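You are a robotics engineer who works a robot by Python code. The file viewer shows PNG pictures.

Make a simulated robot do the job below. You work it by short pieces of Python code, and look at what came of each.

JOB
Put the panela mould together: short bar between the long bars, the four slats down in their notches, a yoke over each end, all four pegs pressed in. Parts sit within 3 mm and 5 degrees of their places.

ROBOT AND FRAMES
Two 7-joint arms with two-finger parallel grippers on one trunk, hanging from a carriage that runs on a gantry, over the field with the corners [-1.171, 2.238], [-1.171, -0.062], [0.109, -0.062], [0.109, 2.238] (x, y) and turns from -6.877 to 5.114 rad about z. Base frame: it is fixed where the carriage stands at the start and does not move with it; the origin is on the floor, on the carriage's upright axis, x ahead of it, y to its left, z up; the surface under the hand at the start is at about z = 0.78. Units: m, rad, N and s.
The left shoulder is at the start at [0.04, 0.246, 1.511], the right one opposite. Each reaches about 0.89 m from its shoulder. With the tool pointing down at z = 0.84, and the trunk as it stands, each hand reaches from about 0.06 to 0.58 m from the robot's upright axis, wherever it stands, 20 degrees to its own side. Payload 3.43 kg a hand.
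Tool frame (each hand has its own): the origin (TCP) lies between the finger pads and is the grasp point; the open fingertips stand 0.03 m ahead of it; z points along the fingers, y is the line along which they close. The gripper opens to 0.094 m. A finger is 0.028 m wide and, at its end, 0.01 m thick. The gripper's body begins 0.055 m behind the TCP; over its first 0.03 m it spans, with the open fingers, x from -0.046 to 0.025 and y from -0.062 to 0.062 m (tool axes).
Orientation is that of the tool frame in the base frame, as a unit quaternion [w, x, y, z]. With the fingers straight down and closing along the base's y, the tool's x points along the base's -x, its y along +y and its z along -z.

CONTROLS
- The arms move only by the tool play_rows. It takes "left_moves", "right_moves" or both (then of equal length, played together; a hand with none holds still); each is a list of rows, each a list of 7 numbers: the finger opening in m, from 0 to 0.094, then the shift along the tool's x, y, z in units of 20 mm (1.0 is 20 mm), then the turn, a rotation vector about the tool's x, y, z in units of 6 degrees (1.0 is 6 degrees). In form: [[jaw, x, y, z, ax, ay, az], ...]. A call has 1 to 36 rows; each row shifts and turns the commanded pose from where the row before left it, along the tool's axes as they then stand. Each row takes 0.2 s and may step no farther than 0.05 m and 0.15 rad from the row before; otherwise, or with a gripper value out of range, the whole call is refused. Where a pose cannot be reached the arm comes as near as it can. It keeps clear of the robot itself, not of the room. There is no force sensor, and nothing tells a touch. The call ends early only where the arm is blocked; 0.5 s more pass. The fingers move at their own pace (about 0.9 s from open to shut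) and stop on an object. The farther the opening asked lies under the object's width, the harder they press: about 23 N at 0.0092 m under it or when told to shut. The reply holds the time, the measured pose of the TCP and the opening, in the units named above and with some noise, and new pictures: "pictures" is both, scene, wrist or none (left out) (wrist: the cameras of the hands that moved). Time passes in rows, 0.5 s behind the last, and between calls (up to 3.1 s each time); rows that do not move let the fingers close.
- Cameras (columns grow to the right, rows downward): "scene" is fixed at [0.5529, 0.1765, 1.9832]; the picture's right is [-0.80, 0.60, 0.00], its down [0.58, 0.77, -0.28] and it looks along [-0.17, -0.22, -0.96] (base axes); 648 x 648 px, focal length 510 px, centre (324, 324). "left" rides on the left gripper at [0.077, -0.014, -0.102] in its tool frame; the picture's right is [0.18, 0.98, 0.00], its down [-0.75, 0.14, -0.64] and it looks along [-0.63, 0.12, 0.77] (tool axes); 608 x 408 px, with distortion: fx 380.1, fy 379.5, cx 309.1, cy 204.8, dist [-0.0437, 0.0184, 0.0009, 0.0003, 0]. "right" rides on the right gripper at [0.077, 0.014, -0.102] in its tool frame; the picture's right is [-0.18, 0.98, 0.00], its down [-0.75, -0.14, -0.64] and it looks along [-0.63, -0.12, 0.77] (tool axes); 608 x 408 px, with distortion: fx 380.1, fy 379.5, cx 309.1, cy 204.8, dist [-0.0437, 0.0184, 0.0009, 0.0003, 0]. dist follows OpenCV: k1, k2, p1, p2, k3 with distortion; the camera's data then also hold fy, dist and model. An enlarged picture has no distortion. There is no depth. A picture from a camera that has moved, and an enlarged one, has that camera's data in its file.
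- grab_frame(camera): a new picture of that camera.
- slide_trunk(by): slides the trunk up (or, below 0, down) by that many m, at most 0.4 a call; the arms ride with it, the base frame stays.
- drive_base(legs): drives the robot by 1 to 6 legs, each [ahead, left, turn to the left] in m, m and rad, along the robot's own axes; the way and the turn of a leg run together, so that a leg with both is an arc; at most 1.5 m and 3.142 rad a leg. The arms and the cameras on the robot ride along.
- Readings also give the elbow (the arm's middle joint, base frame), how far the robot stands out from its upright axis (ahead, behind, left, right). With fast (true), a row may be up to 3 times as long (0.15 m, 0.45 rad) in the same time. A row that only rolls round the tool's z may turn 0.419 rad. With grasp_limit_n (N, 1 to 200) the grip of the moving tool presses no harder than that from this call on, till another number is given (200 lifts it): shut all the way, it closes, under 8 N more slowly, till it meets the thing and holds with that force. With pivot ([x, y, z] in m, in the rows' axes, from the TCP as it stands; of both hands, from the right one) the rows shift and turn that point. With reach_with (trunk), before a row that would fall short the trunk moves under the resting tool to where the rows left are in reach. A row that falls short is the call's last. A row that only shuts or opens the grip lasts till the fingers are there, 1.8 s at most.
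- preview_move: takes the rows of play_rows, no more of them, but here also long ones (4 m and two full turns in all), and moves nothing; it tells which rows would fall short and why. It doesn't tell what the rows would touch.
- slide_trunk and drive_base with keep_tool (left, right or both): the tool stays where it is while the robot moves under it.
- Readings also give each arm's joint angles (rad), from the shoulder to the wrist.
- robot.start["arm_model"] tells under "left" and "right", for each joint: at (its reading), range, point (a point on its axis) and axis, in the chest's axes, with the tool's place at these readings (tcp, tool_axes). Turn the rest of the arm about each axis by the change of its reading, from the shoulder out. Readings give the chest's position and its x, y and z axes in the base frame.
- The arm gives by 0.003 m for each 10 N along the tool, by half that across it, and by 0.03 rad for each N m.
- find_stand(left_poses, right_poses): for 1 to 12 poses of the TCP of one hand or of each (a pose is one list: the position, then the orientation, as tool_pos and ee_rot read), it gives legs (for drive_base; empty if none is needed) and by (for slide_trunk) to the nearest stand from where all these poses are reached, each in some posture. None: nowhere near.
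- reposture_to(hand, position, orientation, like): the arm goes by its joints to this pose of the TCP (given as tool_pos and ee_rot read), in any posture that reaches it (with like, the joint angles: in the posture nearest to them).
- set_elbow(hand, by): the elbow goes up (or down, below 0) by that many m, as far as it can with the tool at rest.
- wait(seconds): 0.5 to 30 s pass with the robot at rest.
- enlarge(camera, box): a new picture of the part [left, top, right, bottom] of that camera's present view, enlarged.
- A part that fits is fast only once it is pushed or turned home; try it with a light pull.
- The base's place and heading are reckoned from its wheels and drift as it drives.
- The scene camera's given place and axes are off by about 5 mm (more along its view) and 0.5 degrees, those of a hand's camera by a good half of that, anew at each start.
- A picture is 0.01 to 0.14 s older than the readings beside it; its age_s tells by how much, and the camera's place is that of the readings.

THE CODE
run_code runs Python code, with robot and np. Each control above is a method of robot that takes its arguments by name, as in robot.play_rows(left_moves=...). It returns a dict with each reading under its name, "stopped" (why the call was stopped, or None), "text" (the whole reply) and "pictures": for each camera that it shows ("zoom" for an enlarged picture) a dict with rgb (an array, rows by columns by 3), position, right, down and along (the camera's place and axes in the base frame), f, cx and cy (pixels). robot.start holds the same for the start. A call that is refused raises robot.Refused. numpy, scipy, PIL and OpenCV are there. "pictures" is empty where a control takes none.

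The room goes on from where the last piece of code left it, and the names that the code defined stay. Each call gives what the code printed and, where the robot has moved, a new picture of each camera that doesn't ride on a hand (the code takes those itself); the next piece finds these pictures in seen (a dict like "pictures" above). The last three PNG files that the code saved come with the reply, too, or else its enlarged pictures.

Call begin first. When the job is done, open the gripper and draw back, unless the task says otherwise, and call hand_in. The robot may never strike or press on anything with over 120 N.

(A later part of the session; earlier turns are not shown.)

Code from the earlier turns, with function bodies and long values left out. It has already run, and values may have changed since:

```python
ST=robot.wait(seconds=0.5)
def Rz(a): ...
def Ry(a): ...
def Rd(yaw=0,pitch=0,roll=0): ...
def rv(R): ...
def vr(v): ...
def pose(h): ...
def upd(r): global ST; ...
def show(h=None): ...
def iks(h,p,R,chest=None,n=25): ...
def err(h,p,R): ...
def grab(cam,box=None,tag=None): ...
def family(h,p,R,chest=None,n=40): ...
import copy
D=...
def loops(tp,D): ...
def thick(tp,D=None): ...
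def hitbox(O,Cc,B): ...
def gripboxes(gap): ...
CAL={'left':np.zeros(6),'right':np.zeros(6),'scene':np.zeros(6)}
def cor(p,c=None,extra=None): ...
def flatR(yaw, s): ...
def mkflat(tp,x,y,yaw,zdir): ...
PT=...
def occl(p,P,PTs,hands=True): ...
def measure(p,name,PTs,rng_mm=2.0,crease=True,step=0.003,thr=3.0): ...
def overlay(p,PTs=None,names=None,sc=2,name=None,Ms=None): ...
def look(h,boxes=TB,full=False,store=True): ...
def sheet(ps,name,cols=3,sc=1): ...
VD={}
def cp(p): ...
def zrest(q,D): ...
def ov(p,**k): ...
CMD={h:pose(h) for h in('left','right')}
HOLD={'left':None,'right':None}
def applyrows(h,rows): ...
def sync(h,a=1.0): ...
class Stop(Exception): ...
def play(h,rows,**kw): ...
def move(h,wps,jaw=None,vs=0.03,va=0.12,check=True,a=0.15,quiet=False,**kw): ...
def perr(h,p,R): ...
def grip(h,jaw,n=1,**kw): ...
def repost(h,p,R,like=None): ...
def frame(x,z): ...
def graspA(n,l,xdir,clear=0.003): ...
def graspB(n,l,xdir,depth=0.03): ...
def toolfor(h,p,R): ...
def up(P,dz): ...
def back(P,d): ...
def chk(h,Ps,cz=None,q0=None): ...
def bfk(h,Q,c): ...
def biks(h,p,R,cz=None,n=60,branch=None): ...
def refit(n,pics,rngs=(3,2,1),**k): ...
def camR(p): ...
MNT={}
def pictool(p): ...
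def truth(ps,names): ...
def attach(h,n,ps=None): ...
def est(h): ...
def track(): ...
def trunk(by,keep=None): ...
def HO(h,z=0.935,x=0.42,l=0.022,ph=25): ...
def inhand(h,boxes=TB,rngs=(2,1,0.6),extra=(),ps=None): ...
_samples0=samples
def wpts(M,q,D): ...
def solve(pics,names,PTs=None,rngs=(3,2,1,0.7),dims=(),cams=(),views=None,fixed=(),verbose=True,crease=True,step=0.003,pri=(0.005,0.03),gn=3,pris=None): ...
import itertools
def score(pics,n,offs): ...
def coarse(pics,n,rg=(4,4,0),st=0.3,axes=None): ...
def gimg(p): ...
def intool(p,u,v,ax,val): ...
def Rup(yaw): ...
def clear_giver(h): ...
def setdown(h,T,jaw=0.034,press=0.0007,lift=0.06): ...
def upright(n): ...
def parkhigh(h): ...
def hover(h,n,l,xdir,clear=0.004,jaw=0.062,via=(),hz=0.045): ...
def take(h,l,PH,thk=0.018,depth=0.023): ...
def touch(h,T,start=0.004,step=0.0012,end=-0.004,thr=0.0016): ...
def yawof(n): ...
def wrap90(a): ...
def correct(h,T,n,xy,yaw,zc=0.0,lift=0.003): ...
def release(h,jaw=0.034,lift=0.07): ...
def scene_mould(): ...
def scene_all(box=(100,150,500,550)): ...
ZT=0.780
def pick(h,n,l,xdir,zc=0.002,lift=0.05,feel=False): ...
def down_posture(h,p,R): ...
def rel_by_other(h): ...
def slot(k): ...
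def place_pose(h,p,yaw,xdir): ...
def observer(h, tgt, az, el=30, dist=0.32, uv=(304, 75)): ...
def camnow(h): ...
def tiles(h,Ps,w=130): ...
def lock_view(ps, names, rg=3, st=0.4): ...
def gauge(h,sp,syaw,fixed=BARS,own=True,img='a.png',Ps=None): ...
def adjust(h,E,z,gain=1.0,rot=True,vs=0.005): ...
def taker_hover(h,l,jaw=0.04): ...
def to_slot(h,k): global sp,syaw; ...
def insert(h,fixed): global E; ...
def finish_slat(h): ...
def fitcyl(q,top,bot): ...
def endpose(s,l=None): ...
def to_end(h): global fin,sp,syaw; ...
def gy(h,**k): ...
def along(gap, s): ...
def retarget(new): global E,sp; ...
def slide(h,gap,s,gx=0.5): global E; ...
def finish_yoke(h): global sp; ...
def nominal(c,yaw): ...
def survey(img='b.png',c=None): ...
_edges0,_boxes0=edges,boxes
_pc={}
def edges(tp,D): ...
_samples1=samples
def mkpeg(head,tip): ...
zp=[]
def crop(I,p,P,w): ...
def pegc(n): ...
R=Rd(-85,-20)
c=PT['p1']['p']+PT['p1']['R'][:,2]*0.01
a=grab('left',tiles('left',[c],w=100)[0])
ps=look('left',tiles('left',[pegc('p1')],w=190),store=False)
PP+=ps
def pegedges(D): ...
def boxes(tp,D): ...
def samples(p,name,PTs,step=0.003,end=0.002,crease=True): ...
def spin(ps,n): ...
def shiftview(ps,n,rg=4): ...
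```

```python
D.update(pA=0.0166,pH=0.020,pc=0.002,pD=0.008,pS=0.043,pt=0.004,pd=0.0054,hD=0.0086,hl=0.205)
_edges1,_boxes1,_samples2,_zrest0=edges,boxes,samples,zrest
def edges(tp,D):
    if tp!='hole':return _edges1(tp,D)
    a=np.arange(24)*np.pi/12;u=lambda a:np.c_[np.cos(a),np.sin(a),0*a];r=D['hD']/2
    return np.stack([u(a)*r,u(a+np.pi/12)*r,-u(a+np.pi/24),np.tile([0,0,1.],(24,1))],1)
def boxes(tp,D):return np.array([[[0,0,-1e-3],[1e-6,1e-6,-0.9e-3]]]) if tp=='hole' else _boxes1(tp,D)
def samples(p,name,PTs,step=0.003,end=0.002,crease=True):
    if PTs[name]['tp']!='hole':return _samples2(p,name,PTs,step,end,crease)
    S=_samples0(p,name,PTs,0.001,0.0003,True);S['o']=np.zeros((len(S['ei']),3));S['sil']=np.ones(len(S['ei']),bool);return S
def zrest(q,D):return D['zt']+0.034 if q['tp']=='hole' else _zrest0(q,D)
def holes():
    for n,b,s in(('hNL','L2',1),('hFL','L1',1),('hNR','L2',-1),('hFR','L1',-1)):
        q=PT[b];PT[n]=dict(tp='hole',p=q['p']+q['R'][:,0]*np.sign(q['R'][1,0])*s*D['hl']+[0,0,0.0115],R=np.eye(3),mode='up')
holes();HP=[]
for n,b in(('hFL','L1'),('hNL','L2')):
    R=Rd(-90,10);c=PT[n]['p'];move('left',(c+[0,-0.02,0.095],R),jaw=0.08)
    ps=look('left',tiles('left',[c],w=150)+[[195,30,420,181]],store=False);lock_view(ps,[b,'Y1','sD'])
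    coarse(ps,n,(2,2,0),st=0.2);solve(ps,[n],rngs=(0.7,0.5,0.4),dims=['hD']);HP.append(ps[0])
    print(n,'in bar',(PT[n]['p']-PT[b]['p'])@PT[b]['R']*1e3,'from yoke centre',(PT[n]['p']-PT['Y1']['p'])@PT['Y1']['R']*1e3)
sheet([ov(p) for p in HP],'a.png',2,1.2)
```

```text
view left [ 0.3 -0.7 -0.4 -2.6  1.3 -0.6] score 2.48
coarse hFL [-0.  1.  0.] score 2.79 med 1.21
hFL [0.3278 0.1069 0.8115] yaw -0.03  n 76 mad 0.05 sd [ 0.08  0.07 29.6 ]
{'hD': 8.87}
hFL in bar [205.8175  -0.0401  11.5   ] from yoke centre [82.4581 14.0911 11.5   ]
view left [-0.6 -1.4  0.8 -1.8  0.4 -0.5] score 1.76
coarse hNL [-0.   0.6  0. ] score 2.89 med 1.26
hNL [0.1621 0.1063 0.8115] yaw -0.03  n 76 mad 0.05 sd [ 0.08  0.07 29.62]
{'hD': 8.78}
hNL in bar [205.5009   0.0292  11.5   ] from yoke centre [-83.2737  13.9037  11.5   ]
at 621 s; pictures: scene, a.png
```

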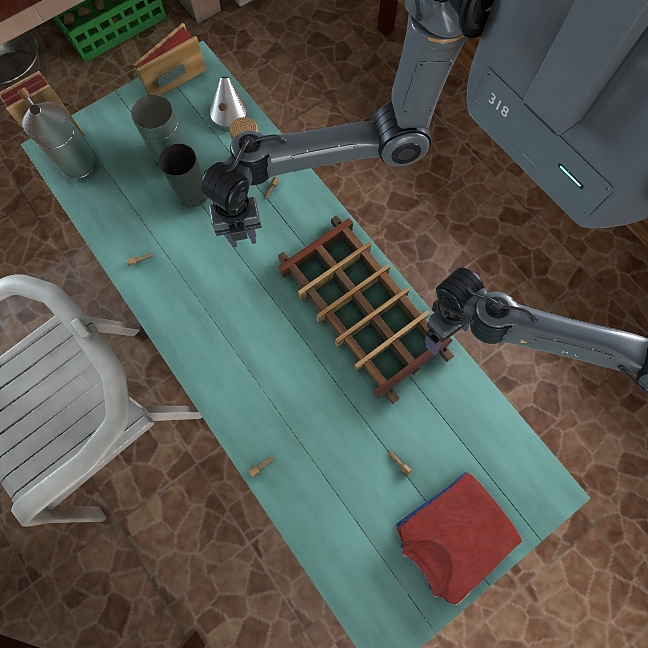

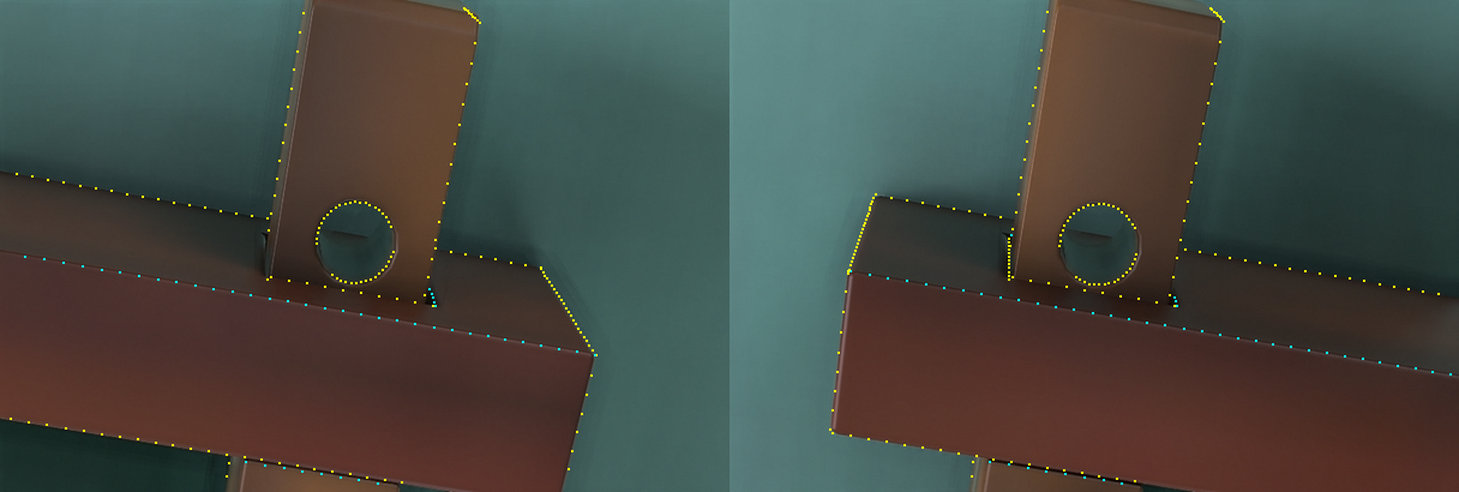

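```python
D['hl']=0.2056;D['hD']=0.0088;holes()
def peg_grasp(n,l=0.022,tilt=0):
    q=PT[n];Z=q['R'][:,2];c=q['p']-Z*l;R=frame([Z[0],Z[1],0],[0,0,-1])@Ry(tilt)
    tipc=np.array([c[0],c[1],ZT+0.014*abs(np.sin(np.radians(tilt)))])
    return tipc-R[:,2]*0.03,R
def peg_look(h,n,w=230,rg=(4,0,4),img='a.png'):
    ps=look(h,tiles(h,[pegc(n)],w=w),store=False);old=PT[n]['p'].copy();Z=PT[n]['R'][:,2].copy();Z[2]=0;Z/=np.linalg.norm(Z)
    coarse(ps,n,rg,st=0.25,axes=np.array([np.cross([0,0,1],Z),[0,0,1],Z]).T);spin(ps,n);refit(n,ps,rngs=(0.8,0.5),pri=(0.0007,0.02))
    s=score(ps,n,np.zeros((1,3)))[0];sheet([ov(ps[0])],img,1,0.8);return s,PT[n]['p']-old
def lying(n):
    Z=PT[n]['R'][:,2].copy();Z[2]=0;Z=Z/np.linalg.norm(Z)*np.cos(0.128)+[0,0,np.sin(0.128)];PT[n]['R']=frame(np.cross([0,0,1],Z),Z)@Rz(22.5);PT[n]['p'][2]=D['zt']+0.0088
def peg_pick(h,n,via=(),tilt=0,l=0.022,jaw=0.03):
    G=peg_grasp(n,l,tilt);move(h,list(via)+[up(G,0.05)],jaw=jaw);show(h)
    s,d=peg_look(h,n)
    if s<2.0:raise RuntimeError('peg not found %.2f'%s)
    G=peg_grasp(n,l,tilt);move(h,up(G,0.022));s,d=peg_look(h,n,w=280,rg=(3,0,3))
    if s<1.8 or np.linalg.norm(d)>0.004:raise RuntimeError('peg moved? %.2f'%s)
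    PT[n]['p']-=d/2;G=peg_grasp(n,l,tilt)
    move(h,up(G,0.005),vs=0.005,a=0,check=False)
    dz=touch(h,G,start=0.003,step=0.001,end=-0.004,thr=0.0018);e=pose(h)[0][2]-CMD[h][0][2];zc=float(np.clip(dz+e+0.0006,-0.0005,0.002))
    if dz>0.0015:move(h,up(G,0.04),a=0);raise RuntimeError('early touch')
    move(h,up(G,zc),a=0,check=False);g=grip(h,0.0,grasp_limit_n=15);print('zc',zc,'gap',g)
    if not 0.004<g<0.0095:raise RuntimeError('bad grip')
    attach(h,n);nn,pr,Rr=HOLD[h];pr[1]=0;pr[2]-=0.0025
    move(h,up(G,0.04),vs=0.01);peg_inhand(h);print('gap',ST[h+'_finger_gap'])
def peg_inhand(h,img='a.png'):
    n,pr,Rr=HOLD[h];track();ps=look(h,tiles(h,[PT[n]['p']],w=190),store=False);p,R=pictool(ps[0]);PT[n].update(p=p+R@pr,R=R@Rr)
    coarse(ps,n,(2.5,1,2.5),st=0.25,axes=R);spin(ps,n);refit(n,ps,rngs=(0.8,0.5),pri=(0.001,0.05));attach(h,n,ps);sheet([ov(ps[0])],img,1,0.8);track()
peg_pick('left','p1',via=[([0.30,0.2,0.93],Rd(-88))])
```

```text
left [0.4054 0.2307 0.8611] x [-0.072  0.997 -0.004] z [-0.001 -0.004 -1.   ] gap 0.0298 q [0.052, 0.187, -0.154, 1.292, -0.667, -1.251, -0.71] elb [0.0884, 0.3041, 1.1744] chest z 1.5062
coarse p1 [-0.2 -0.   0. ] score 2.62 med 0.98
p1 [0.4049 0.254  0.7864] yaw -178.48 tilt X -22.33 Y 66.38 n 242 mad 0.02 sd [ 0.06  0.14  0.45  5.45 12.43  2.78]
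  shift mm [ 0.02 -0.02  0.14]
coarse p1 [-0.3  0.7  0. ] score 2.55 med 1.01
p1 [0.4045 0.2547 0.7863] yaw -178.46 tilt X -22.36 Y 66.33 n 240 mad 0.03 sd [ 0.07  0.16  0.43  5.56 12.36  2.88]
  shift mm [-0.07  0.01 -0.14]
touch [(3.0, 0.9), (2.0, 0.7), (1.0, -1.0), (0.0, 0.3), (-1.0, 1.3), (-2.0, 2.3)]
zc 0.0008999999999999686 gap 0.007
hold left p1 [22.42 -0.15 24.58] [[0.044, -0.1267, 0.991], [-0.9238, -0.3828, -0.0079], [0.3804, -0.9151, -0.1339]]
coarse p1 [ 0.6 -1.  -2.5] score 1.95 med 0.92
p1 [0.4046 0.2545 0.8254] yaw -178.34 tilt X -17.94 Y 70.42 n 135 mad 0.02 sd [ 0.11  0.17  0.45 14.31 11.87  7.42]
  shift mm [-0.22  0.29  0.82]
hold left p1 [21.72  0.3  23.76] [[0.0433, -0.1278, 0.9909], [-0.95, -0.3121, 0.0012], [0.3091, -0.9414, -0.1349]]
gap 0.007
at 632 s; pictures: scene, a.png
```

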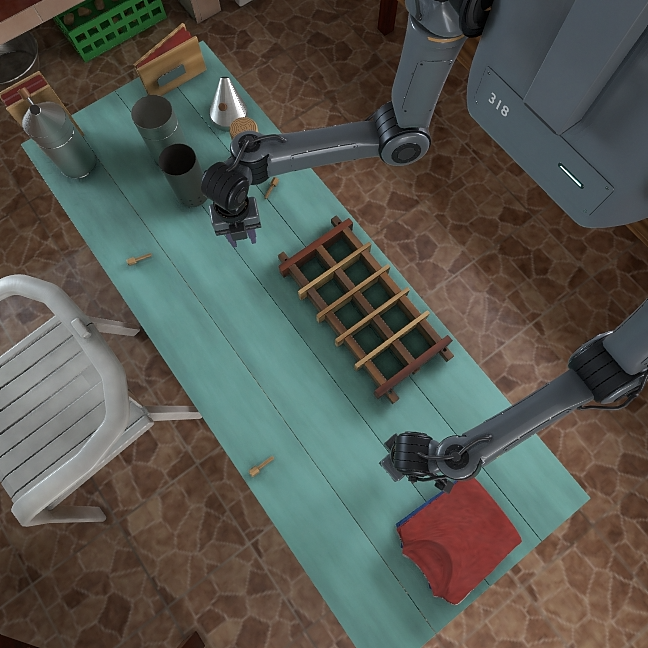

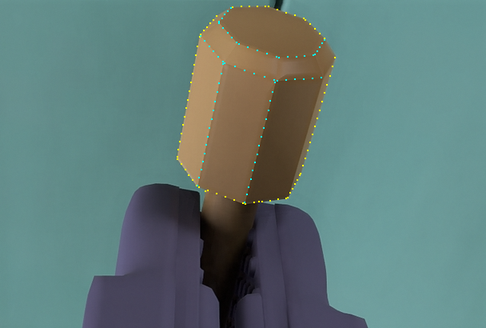

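```python
def peg_present(h,via=()):
    s=1 if h=='right' else -1;n,pr,Rr=HOLD[h];ax=Rr[:,2]
    zd=np.array([np.cos(np.radians(25)),s*np.sin(np.radians(25)),0])
    R=frame(zd,[0,0,1])@frame([0,0,1],ax).T;p=np.array([0.44,0,0.935])-R@pr
    move(h,list(via)+[(p+[-0.01,-s*0.02,-0.0],Rd(s*25,-25))],va=0.11);move(h,(p,R),va=0.10);show(h)
def peg_graspB(h,n,depth=0.017):
    s=1 if h=='left' else -1;q=PT[n];Z=q['R'][:,2];want=Rd(-65*s)[:,0]
    c=[q['R']@Rz(45*k)[:,0] for k in range(8)];X=max(c,key=lambda v:v@want)
    return q['p']+Z*(D['pH']-depth+0.03),frame(X,-Z)
def peg_hover(h):
    g='right' if h=='left' else 'left';s=1 if h=='left' else -1;n=HOLD[g][0]
    GB=peg_graspB(h,n);move(h,[([0.41,s*0.30,1.0],GB[1]),([0.42,s*0.12,1.008],GB[1]),back(GB,0.036)],jaw=0.032);show(h)
    ps=look(h,tiles(h,[PT[n]['p']],w=170),store=False,full=True);coarse(ps[1:],n,(5,5,0),axes=np.eye(3));refit(n,ps[1:],rngs=(0.8,0.5),pri=(0.001,0.01))
    pg=grab(g);sheet([ov(ps[0]),ov(ps[1]),pg],'b.png',3,0.8);return copy.deepcopy(PT[n])
peg_present('left',via=[up(CMD['left'],0.08)])
PH=peg_hover('right')
```

```text
left [0.4146 0.0112 0.9163] x [ 0.118 -0.06   0.991] z [ 0.896 -0.423 -0.132] gap 0.0069 q [0.45, 0.155, -2.115, 0.85, 1.232, -0.311, -2.012] elb [0.1734, 0.2747, 1.1904] chest z 1.506
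right [ 0.4393 -0.0017  1.004 ] x [-0.688 -0.726 -0.   ] z [ 0.003 -0.003 -1.   ] gap 0.033 q [0.195, -0.143, -0.433, 1.447, -0.419, -1.691, 0.056] elb [0.1334, -0.1832, 1.1858] chest z 1.506
coarse p1 [-1.1 -0.8  0. ] score 2.11 med 0.64
p1 [ 0.4383 -0.001   0.9341] yaw 46.64 tilt X 0.26 Y -0.05 n 141 mad 0.04 sd [0.23 0.17 0.6  6.61 7.37 8.53]
  shift mm [ 0.11  0.16 -0.79]
at 645 s; pictures: scene, b.png
```

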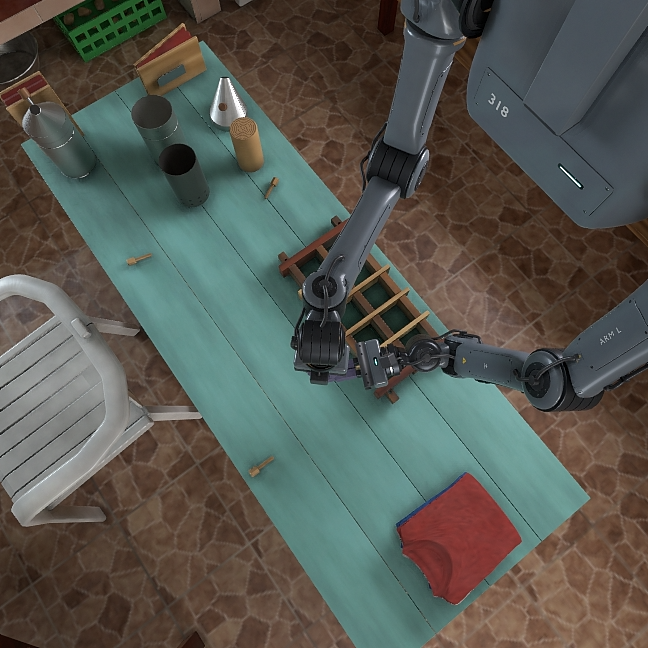

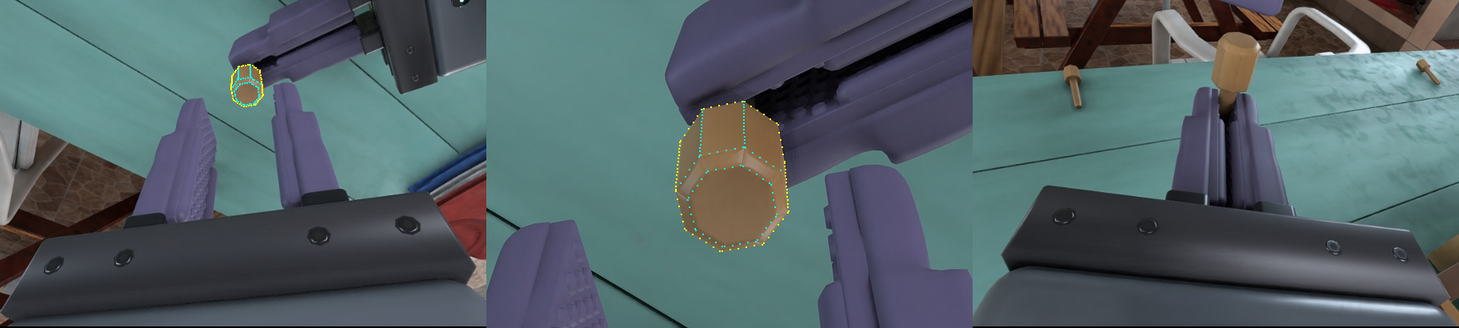

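```python
def peg_take(h,PH):
    g='right' if h=='left' else 'left';n=HOLD[g][0];PT[n]=copy.deepcopy(PH);GB=peg_graspB(h,n)
    move(h,GB,vs=0.008);print(perr(h,*GB));gap=grip(h,0.0,grasp_limit_n=200);print('gap',gap)
    if not 0.013<gap<0.019:raise RuntimeError('bad grip')
    HOLD[g]=None;PT[n]=copy.deepcopy(PH);attach(h,n);HOLD[h][1][1]=0
    grip(g,0.05,grasp_limit_n=200);move(g,back(CMD[g],0.05),vs=0.015);print('gap',ST[h+'_finger_gap']);track()
    pg=look(g,tiles(g,[pegc(n)],w=200),store=False);ph=look(h,[[235,20,385,121]],store=False)
    p,R=pictool(ph[0]);PT[n].update(p=p+R@HOLD[h][1],R=R@HOLD[h][2]);coarse(ph,n,(2.5,1.5,0),st=0.25,axes=R)
    shiftview(pg,n,5);VD[ph[0]['vid']]=np.zeros(6)
    ph[0]['vid']=None
    solve(pg+ph,[n],rngs=(1,0.7,0.5),views=(0.003,0.002),pri=(0.0015,0.03));attach(h,n,ph);sheet([ov(pg[0]),ov(ph[0])],'a.png',2,0.9);track()
peg_take('right',PH)
```

```text
(array([-0.2417, -0.4261, -1.1459]), array([-2.9335, -0.6136, -1.4326]))
gap 0.0154
hold right p1 [-0.14 -0.19 32.62] [[-1.0, 0.0022, 0.0001], [0.0022, 1.0, 0.0012], [-0.0001, 0.0012, -1.0]]
gap 0.0154
coarse p1 [0. 0. 0.] score 3.71 med 1.21
p1 [ 0.4389 -0.0013  0.9334] yaw 46.92 tilt X 0.17 Y 0.12 n 106 mad 0.03 sd [ 0.63  0.37  1.26  7.46 11.4  29.85]
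hold right p1 [-0.31 -0.3  32.44] [[-1.0, 0.0039, -0.0029], [0.0039, 1.0, -0.0047], [0.0029, -0.0047, -1.0]]
at 650 s; pictures: scene, a.png
```

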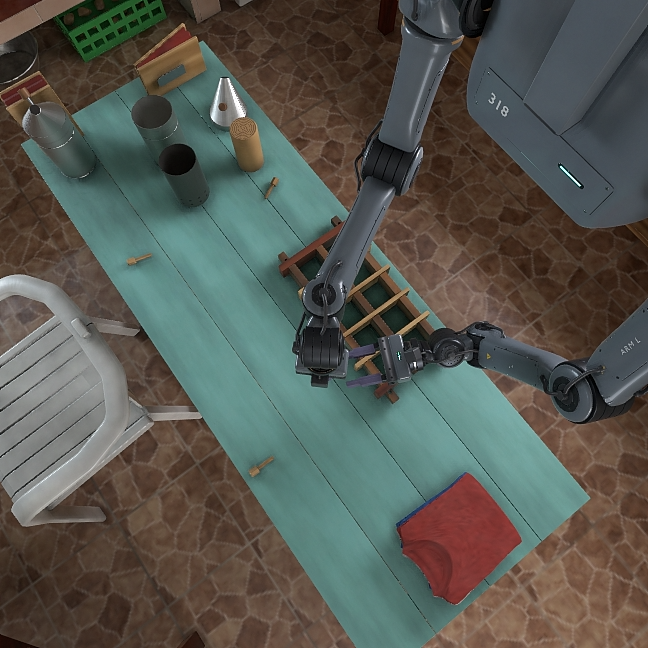

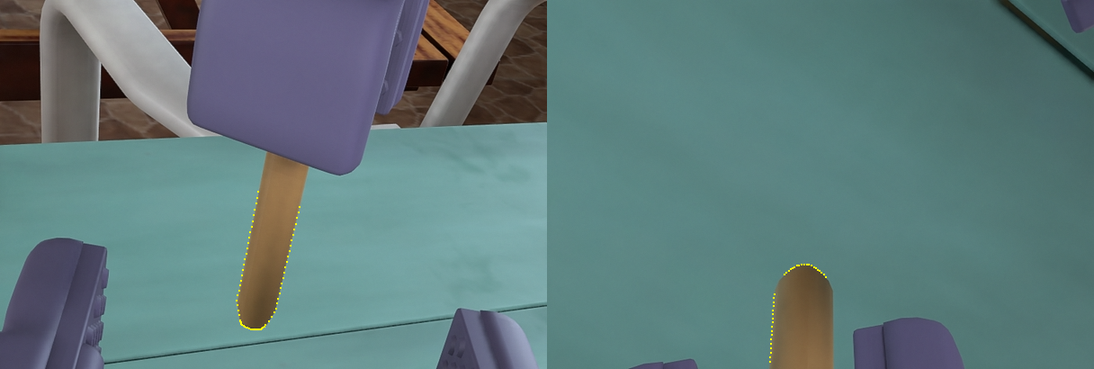

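```python
HOLE={'hFR':('L1','Y2','sA'),'hNR':('L2','Y2','sA'),'hFL':('L1','Y1','sD'),'hNL':('L2','Y1','sD')}
def pegtip(n):return PT[n]['p']-PT[n]['R'][:,2]*D['pS']
def peg_to(h,hn):
    g='right' if h=='left' else 'left';s=1 if g=='left' else -1;c=PT[hn]['p'];n,pr,Rr=HOLD[h]
    O=observer(g,c+[0,0,0.025],90*s,el=36,dist=0.36)
    p,R=CMD[g];move(g,[(p-R[:,2]*0.02+[0,0,0.02],R),([0.33,s*0.24,0.97],Rd(-90*s,0,0)),([0.29,s*0.22,0.99],O[1])],jaw=0.094);show(g)
    R=Rd(90*s);tip=pr-Rr[:,2]*D['pS'];T=(c-R@tip,R)
    move(h,[(np.r_[c[:2],0.97],R),up(T,0.04),up(T,0.017)],vs=0.025);show(h)
    move(g,O);show(g);return T
def peg_gauge(h,hn,obs=True,img='a.png'):
    g='right' if h=='left' else 'left';n=HOLD[h][0];track();FX=list(HOLE[hn]);c=PT[hn]['p']
    ph=look(h,tiles(h,[c+[0,0,0.005]],w=150)+[[0,0,304,204],[304,0,608,204]],store=False)
    sv=PT.pop(n);lock_view(ph,FX+['S']);PT[n]=sv
    q=cp(ph[0]);cc=CAL[h];Rc=camR(q)@vr(cc[3:]).T;a,B=MNT[h];R=Rc@B.T;p=q['position']-Rc@cc[:3]-R@a
    PT[n].update(p=p+R@HOLD[h][1],R=R@HOLD[h][2]);t0=pegtip(n)-c;po=[]
    if obs:
        po=look(g,tiles(g,[c+[0,0,0.03]],w=130)+tiles(g,[[0.245,c[1],0.81]],w=260),store=False);lock_view(po,FX+['S'])
    solve(po+ph,[n]+FX+['S',hn],fixed=FX+['S',hn],views=(0.002,0.004),rngs=(1.2,0.7,0.5),pri=(0.001,0.008),verbose=False)
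    e=pegtip(n)-c;Z=PT[n]['R'][:,2];print('tip offset mm',(e*1e3).round(2),'(by hold',(t0*1e3).round(2),') tilt',np.degrees(Z[:2]).round(2))
    sheet([ov(p) for p in ph[:1]+po],img,3,0.8);return e,Z
def peg_adjust(h,E,z,gain=0.8,rot=True,vs=0.004):
    e,Z=E;n,pr,Rr=HOLD[h];p,R=CMD[h];c=p+R@(pr-Rr[:,2]*D['pS']);Q=vr(np.cross(Z,[0,0,1])*gain) if rot else np.eye(3)
    P1=(c-np.r_[e[:2]*gain,0]+Q@(p-c),Q@R);move(h,[P1,up(P1,z-e[2])],vs=vs,a=0,check=False,quiet=True);print('read-cmd',perr(h,*CMD[h]))
T=peg_to('right','hFR');E=peg_gauge('right','hFR')
```

```text
!! move err left [ 1.7  0.2 -0.6] 0.02061125767915421
left [0.2917 0.2202 0.9894] x [ 0.001  0.848 -0.531] z [-0.059 -0.53  -0.846] gap 0.0941 q [-0.209, -0.216, 0.204, 1.873, 0.991, -2.009, -2.801] elb [0.0008, 0.1788, 1.1748] chest z 1.508
right [ 0.3275 -0.3061  0.9038] x [ 0.003 -1.     0.001] z [ 0.004 -0.001 -1.   ] gap 0.0154 q [-0.208, 0.129, 0.213, 1.63, -0.939, -1.365, -0.829] elb [0.003, -0.298, 1.1731] chest z 1.5081
Traceback (most recent call last):
  File "code92", line 25, in <module>
    T=peg_to('right','hFR');E=peg_gauge('right','hFR')
  File "code92", line 10, in peg_to
    move(g,O);show(g);return T
    ~~~~^^^^^
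  File "code17", line 30, in move
    if 'every row is in reach' not in t:raise RuntimeError(t)
                                        ^^^^^^^^^^^^^^^^^^^^^
RuntimeError: left hand would fall short: row 5, 6, 7, 8, 9, 10, 11, 12 (row 5: the arm would meet the robot's body; short by 0.021 m and 0.0 rad; another posture of the arm reaches the last pose; with reach_with the robot looks for a place from which the rows are in reach)
at 661 s; pictures: scene
```

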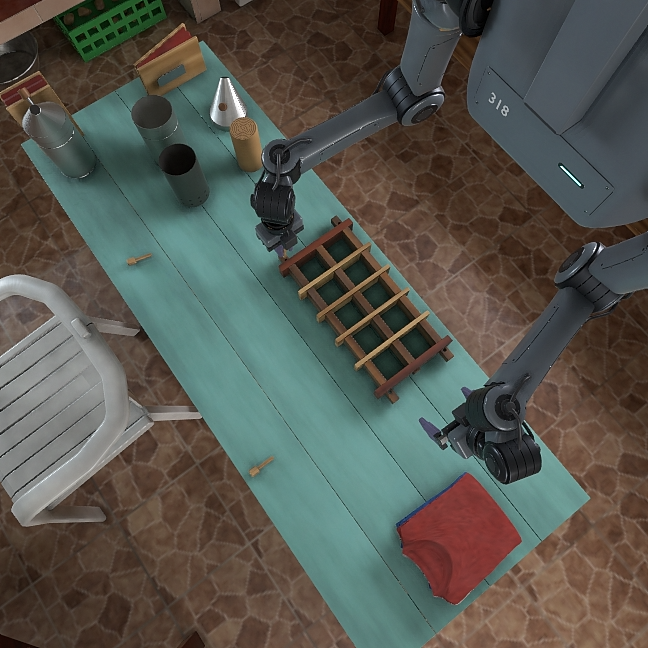

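```python
O=observer('left',PT['hFR']['p']+[0,0,0.025],90,el=36,dist=0.36)
repost('left',[0.30,0.24,1.01],O[1],[0.024,0.984,-0.646,1.937,-1.063,-0.265,0.335]);show('left')
move('left',O);show('left')
E=peg_gauge('right','hFR')
```

```text
left [0.2996 0.2418 1.0105] x [ 0.001  0.838 -0.545] z [-0.056 -0.544 -0.837] gap 0.0941 q [0.024, 0.972, -0.513, 1.871, -1.159, -0.145, 0.288] elb [0.0715, 0.5164, 1.3047] chest z 1.5083
left [ 0.3362 -0.1346  1.0054] x [ 0.001  0.835 -0.55 ] z [-0.062 -0.549 -0.834] gap 0.0941 q [0.417, 0.105, -0.955, 1.456, -1.087, -0.693, 0.508] elb [0.1955, 0.2588, 1.2056] chest z 1.5083
view right [ 0.2 -0.3 -0.9 -1.7 -2.5  1.8] score 2.14
view left [-0.4 -0.2 -0.6  2.   0.6 -1.1] score 2.04
tip offset mm [ 0.37 -2.54 15.86] (by hold [ 0.1  -2.68 16.33] ) tilt [0.05 0.44]
at 668 s; pictures: scene, a.png
```

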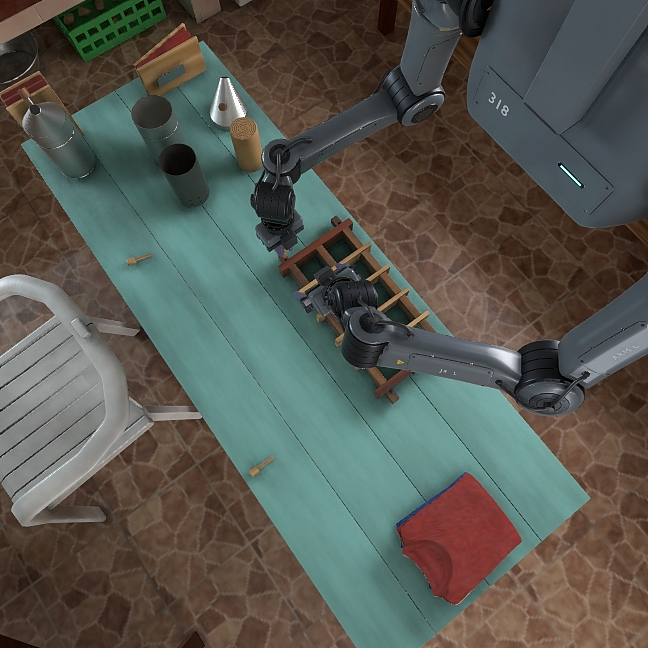

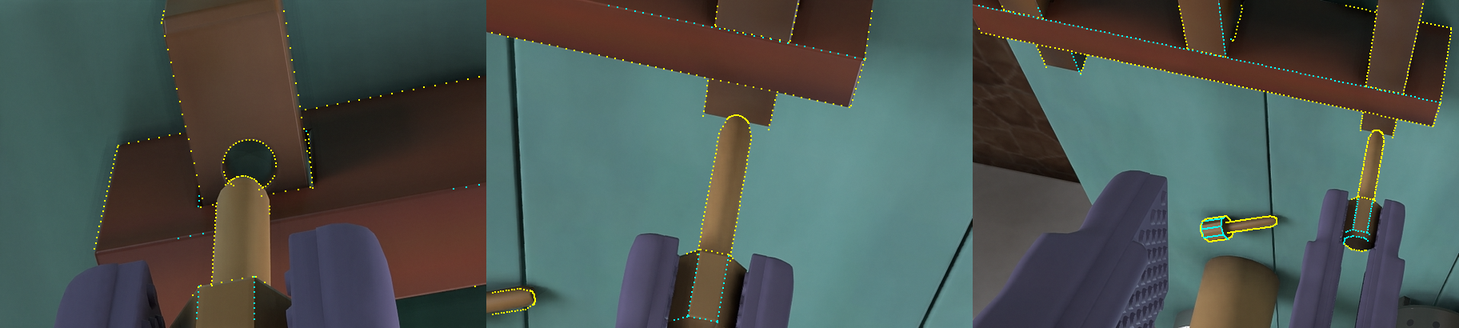

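```python
def peg_align(h,hn):
    global E
    peg_adjust(h,E,0.014,gain=0.8);E=peg_gauge(h,hn)
    for i in range(3):
        if np.abs(E[0][:2]).max()<0.0009:break
        peg_adjust(h,E,0.014,gain=0.7,rot=False);E=peg_gauge(h,hn)
    peg_adjust(h,E,0.0025,gain=0.5,rot=False);E=peg_gauge(h,hn)
    for i in range(3):
        if np.abs(E[0][:2]).max()<0.0006:break
        peg_adjust(h,E,0.0025,gain=0.6,rot=False);E=peg_gauge(h,hn)
peg_align('right','hFR')
```

```text
read-cmd (array([ 0.6393, -1.6128,  0.6056]), array([-3.2304, -7.4752,  4.0189]))
view right [ 0.1 -0.1  0.1 -2.7 -1.6 -1.3] score 2.21
view left [-0.1 -0.3 -0.5  1.9  0.6 -0.2] score 2.01
tip offset mm [ 0.56  0.47 13.97] (by hold [ 0.27  0.27 14.53] ) tilt [-0.26  0.05]
read-cmd (array([ 1.219 , -0.18  , -0.1209]), array([-3.2304, -7.4752,  4.0189]))
view right [ 0.8 -1.6 -0.1 -2.1 -1.1 -0.1] score 2.03
view left [-0.2 -0.4 -0.5  1.9  0.8 -0.2] score 2.00
tip offset mm [ 0.59 -0.06  2.53] (by hold [ 0.29 -0.25  3.06] ) tilt [-0.27  0.09]
at 670 s; pictures: scene, a.png
```

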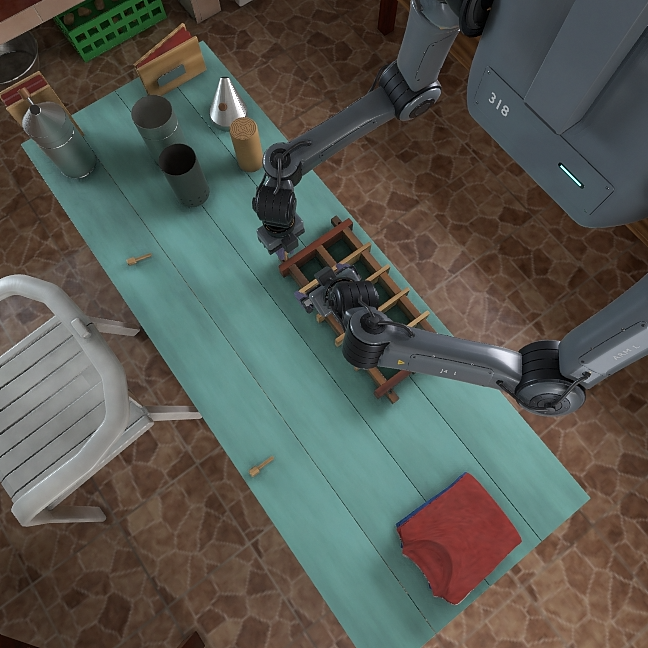

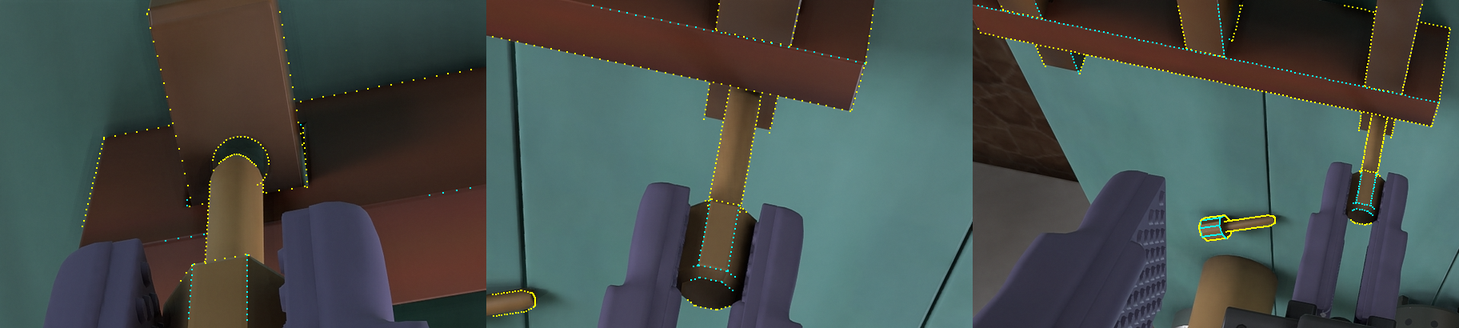

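```python
def peg_push(h,hn,zs=(-0.007,-0.018,-0.026)):
    global E
    for z in zs:
        peg_adjust(h,E,z,gain=0.5,rot=False,vs=0.002);E=peg_gauge(h,hn)
        if E[0][2]-z>0.002:print('resists at',E[0][2]);return False
    return True
print(peg_push('right','hFR'))
```

```text
read-cmd (array([ 0.7132, -0.3103,  1.0085]), array([-3.2304, -7.4752,  4.0189]))
view right [ 0.7 -0.1 -1.2 -1.9 -1.  -1.4] score 1.89
view left [-0.2 -0.3 -0.4  1.9  0.8 -0.2] score 2.05
tip offset mm [ 0.14  0.41 -7.06] (by hold [-0.22 -0.   -6.58] ) tilt [-0.31 -0.14]
read-cmd (array([ 0.283 , -1.8074,  0.2475]), array([-3.2304, -7.4752,  4.0189]))
view right [-0.2 -0.  -0.8 -2.1 -1.2 -0.4] score 1.94
view left [-0.3 -0.3 -0.5  1.9  1.  -0. ] score 1.99
tip offset mm [  0.29   0.77 -17.75] (by hold [ -0.08   0.47 -17.45] ) tilt [-0.23 -0.07]
read-cmd (array([ 0.2255, -0.9211,  0.1012]), array([-3.2304, -7.4752,  4.0189]))
view right [ 0.7 -0.4 -0.2 -1.7  0.3 -0.2] score 2.01
view left [-0.5 -0.3 -0.5  1.7  1.7  0.3] score 2.00
tip offset mm [ -0.2    0.55 -26.14] (by hold [ -0.56   0.26 -25.72] ) tilt [-0.3  -0.04]
True
at 675 s; pictures: scene, a.png
```

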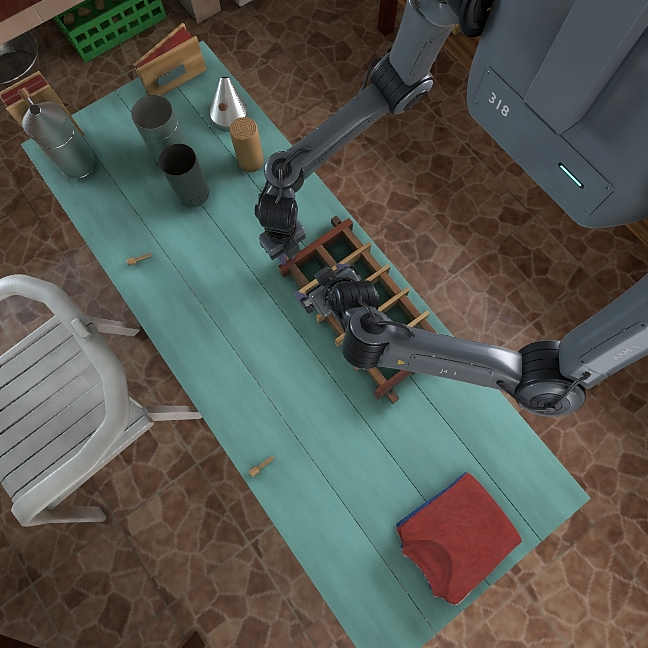

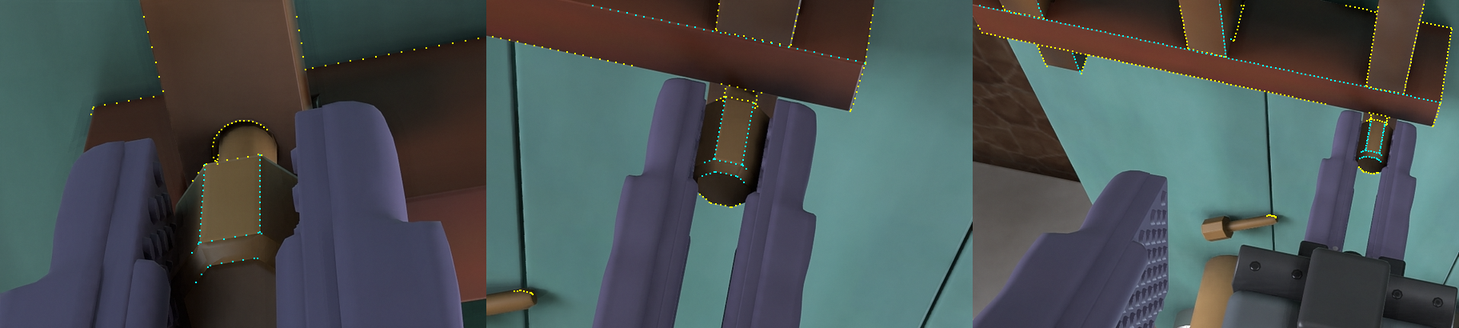

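```python
z0=E[0][2];P0=CMD['right']
for dz in(0.002,0.004,0.006,0.008,0.010):
    move('right',up(P0,-dz),vs=0.001,a=0,check=False,quiet=True);e=perr('right',*CMD['right'])[0]
    E=peg_gauge('right','hFR');print('cmd tip',round((z0-dz)*1e3,1),'read-cmd',e,'gap',ST['right_finger_gap'])
    if E[0][2]-(z0-dz)>0.0035:break
```

```text
view right [-0.  -0.4 -1.5 -1.1  0.5 -0.5] score 1.70
view left [-0.5 -0.3 -0.5  1.7  1.7  0.3] score 1.91
tip offset mm [ -0.21   0.5  -28.22] (by hold [ -0.57   0.15 -27.79] ) tilt [-0.28 -0.05]
cmd tip -28.1 read-cmd [ 0.6255 -1.1211 -0.0988] gap 0.0154
view right [-0.9  0.3  0.  -3.3 -0.3 -0.4] score 2.03
view left [ 0.5 -0.  -0.6  2.4 -0.6 -0.4] score 1.88
tip offset mm [ -0.05   0.33 -29.78] (by hold [ -0.41  -0.3  -28.71] ) tilt [-0.25 -0.08]
cmd tip -30.1 read-cmd [-0.3745  0.1789  0.1012] gap 0.0154
view right [-0.  -0.6 -0.2 -2.7  0.2 -1. ] score 1.98
view left [ 0.3 -0.1 -0.5  2.3 -0.2 -0.2] score 1.91
tip offset mm [ -0.07   0.3  -29.91] (by hold [ -0.38  -0.29 -28.94] ) tilt [-0.08 -0.17]
cmd tip -32.1 read-cmd [-0.0745 -0.0211  2.0012] gap 0.0154
view right [ 0.3  0.6  0.2 -2.7  0.  -0.3] score 1.99
view left [ 0.1 -0.2 -0.5  2.1  0.4 -0. ] score 1.91
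tip offset mm [  0.01   0.32 -29.93] (by hold [ -0.28  -0.29 -29.1 ] ) tilt [ 0.09 -0.18]
cmd tip -34.1 read-cmd [ 0.9255 -0.7211  4.3012] gap 0.0154
at 677 s; pictures: scene, a.png
```

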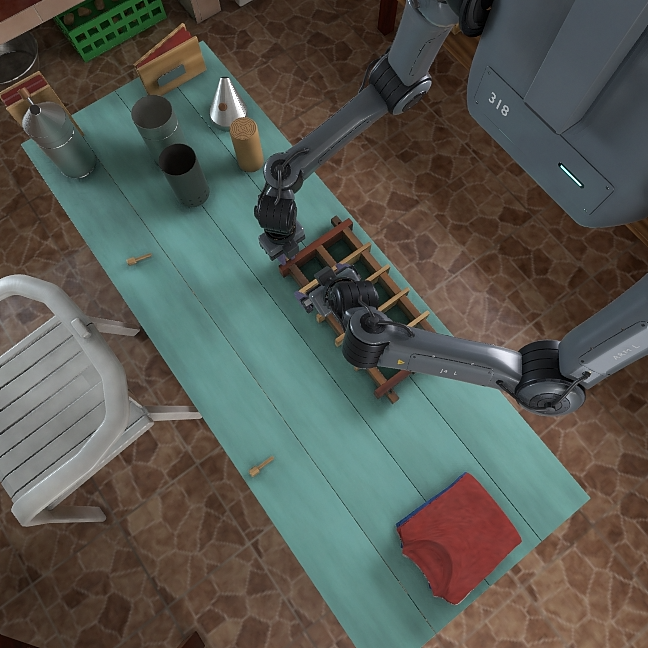

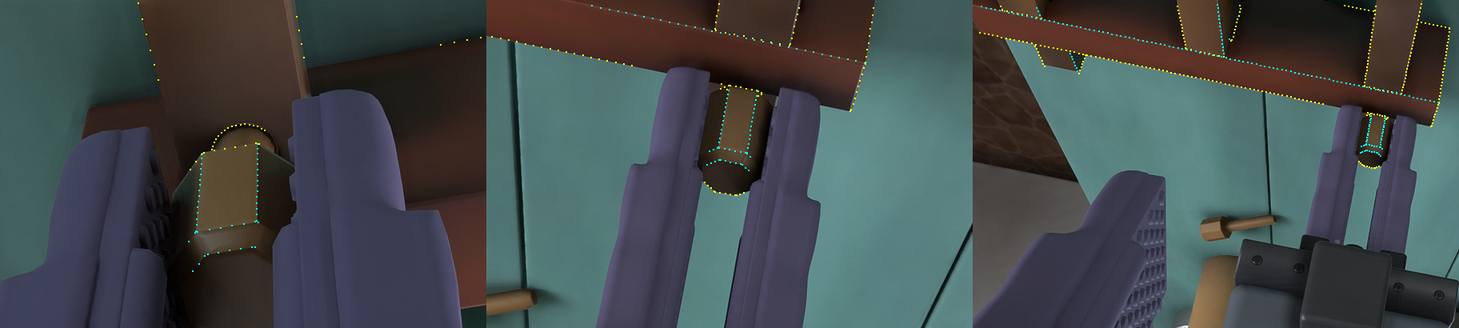

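```python
a=grab('left',tiles('left',[PT['hFR']['p']+[0,0,0.018]],w=60)[0])
sv=copy.deepcopy(PT['p1'])
move('right',up(CMD['right'],0.0035),vs=0.002,a=0,check=False,quiet=True);Pgrip=CMD['right']
grip('right',0.032);HOLD['right']=None;move('right',up(CMD['right'],0.035),vs=0.008,a=0,check=False);PT['p1']=sv
def peg_free(n,hn,cams,img='b.png'):
    c=PT[hn]['p'];FX=list(HOLE[hn])+['S'];ps=[]
    for h in cams:
        p=look(h,tiles(h,[c+[0,0,0.018]],w=110)+tiles(h,[[0.245,c[1],0.81]],w=260),store=False);lock_view(p,FX);ps+=p
    coarse(ps,n,(0,0,5),st=0.2);spin(ps,n)
    solve(ps,[n]+FX,fixed=FX,views=(0.002,0.004),rngs=(0.8,0.5),pri=(0.001,0.01),verbose=False)
    print(n,'head underside above yoke top %.2f mm'%((PT[n]['p'][2]-D['zt']-0.045)*1e3),'xy',((PT[n]['p']-c)[:2]*1e3).round(2),'tilt',np.degrees(PT[n]['R'][:2,2]).round(2))
    sheet([ov(p) for p in ps[::2]],img,2,0.9);return ps
ps=peg_free('p1','hFR',['left','right']);sheet([a,ps[0],ps[2]],'a.png',3,0.9)
```

```text
view left [ 0.2 -0.2 -0.3  2.3  0.4 -0.4] score 2.00
view right [ 0.8 -0.1 -0.8 -2.5  0.4 -0.2] score 1.80
coarse p1 [ 0.  -0.   0.2] score 2.08 med 1.50
p1 head underside above yoke top 2.14 mm xy [-0.02  0.21] tilt [0.06 0.07]
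at 681 s; pictures: scene, b.png, a.png
```

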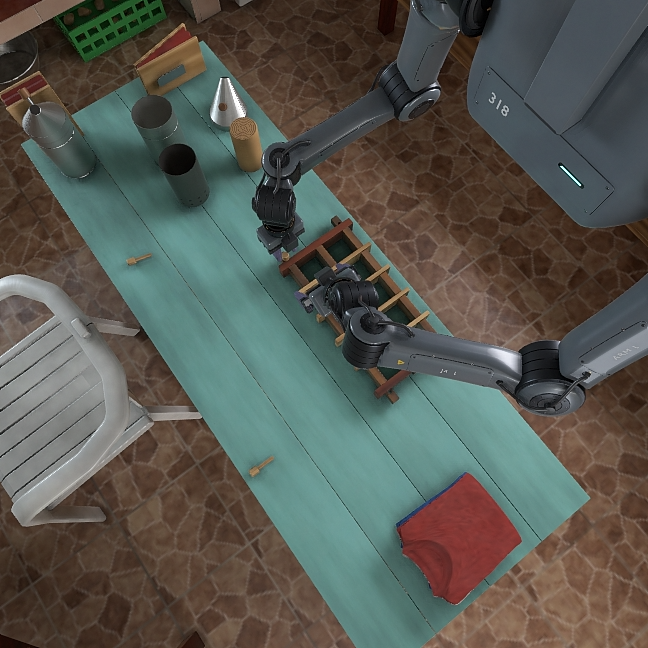

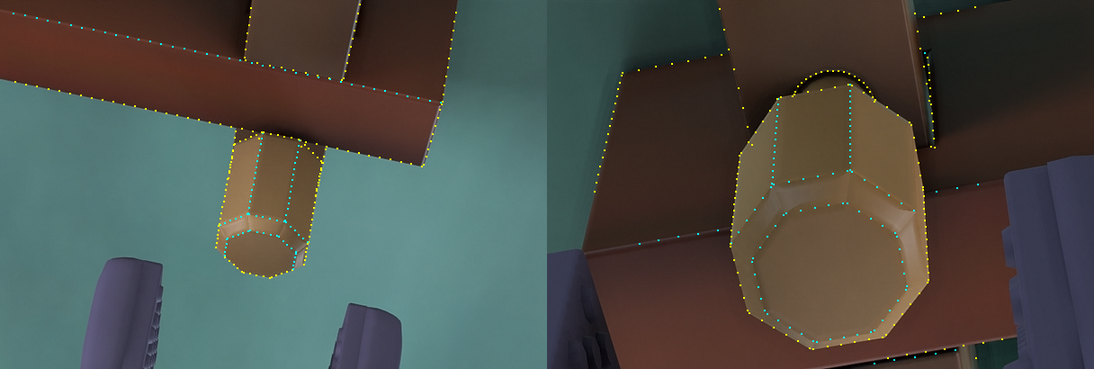

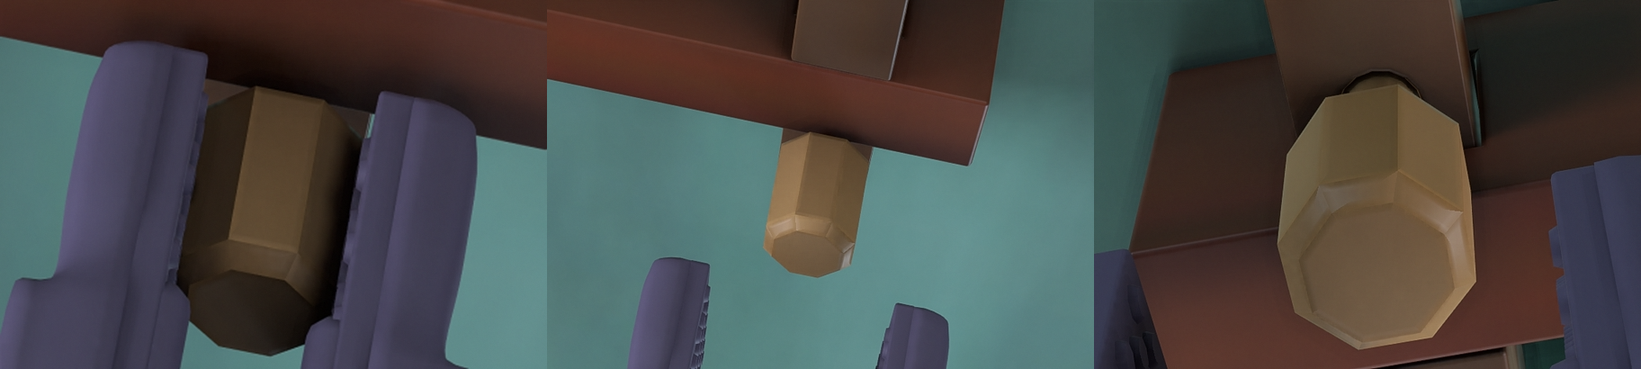

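```python
def pull_test(h,n,hn,Pg,f=2,d=0.004,obs=None):
    g=obs or ('right' if h=='left' else 'left')
    move(h,up(Pg,0.003),vs=0.008,a=0,check=False);print('gap',grip(h,0.0,grasp_limit_n=f));upd(robot.wait(seconds=0.8));print('gap',ST[h+'_finger_gap'])
    b=tiles(g,[PT[hn]['p']+[0,0,0.015]],w=90)[0];a0=grab(g,b)
    move(h,up(Pg,0.003+d),vs=0.001,a=0,check=False,quiet=True);print('read-cmd',perr(h,*CMD[h])[0]);a1=grab(g,b)
    sheet([a0,a1],'a.png',2,1.1);return a0,a1
a0,a1=pull_test('right','p1','hFR',Pgrip)
ps=peg_free('p1','hFR',['left'])
```

```text
gap 0.0164
gap 0.0165
read-cmd [ 1.7255  0.4789 -0.4988]
view left [ 0.3 -0.5 -0.5  2.6  1.  -2.7] score 1.88
coarse p1 [0.  0.  0.4] score 1.70 med 0.91
p1 head underside above yoke top 2.54 mm xy [0.04 0.27] tilt [0.03 0.03]
at 689 s; pictures: scene, a.png, b.png
```

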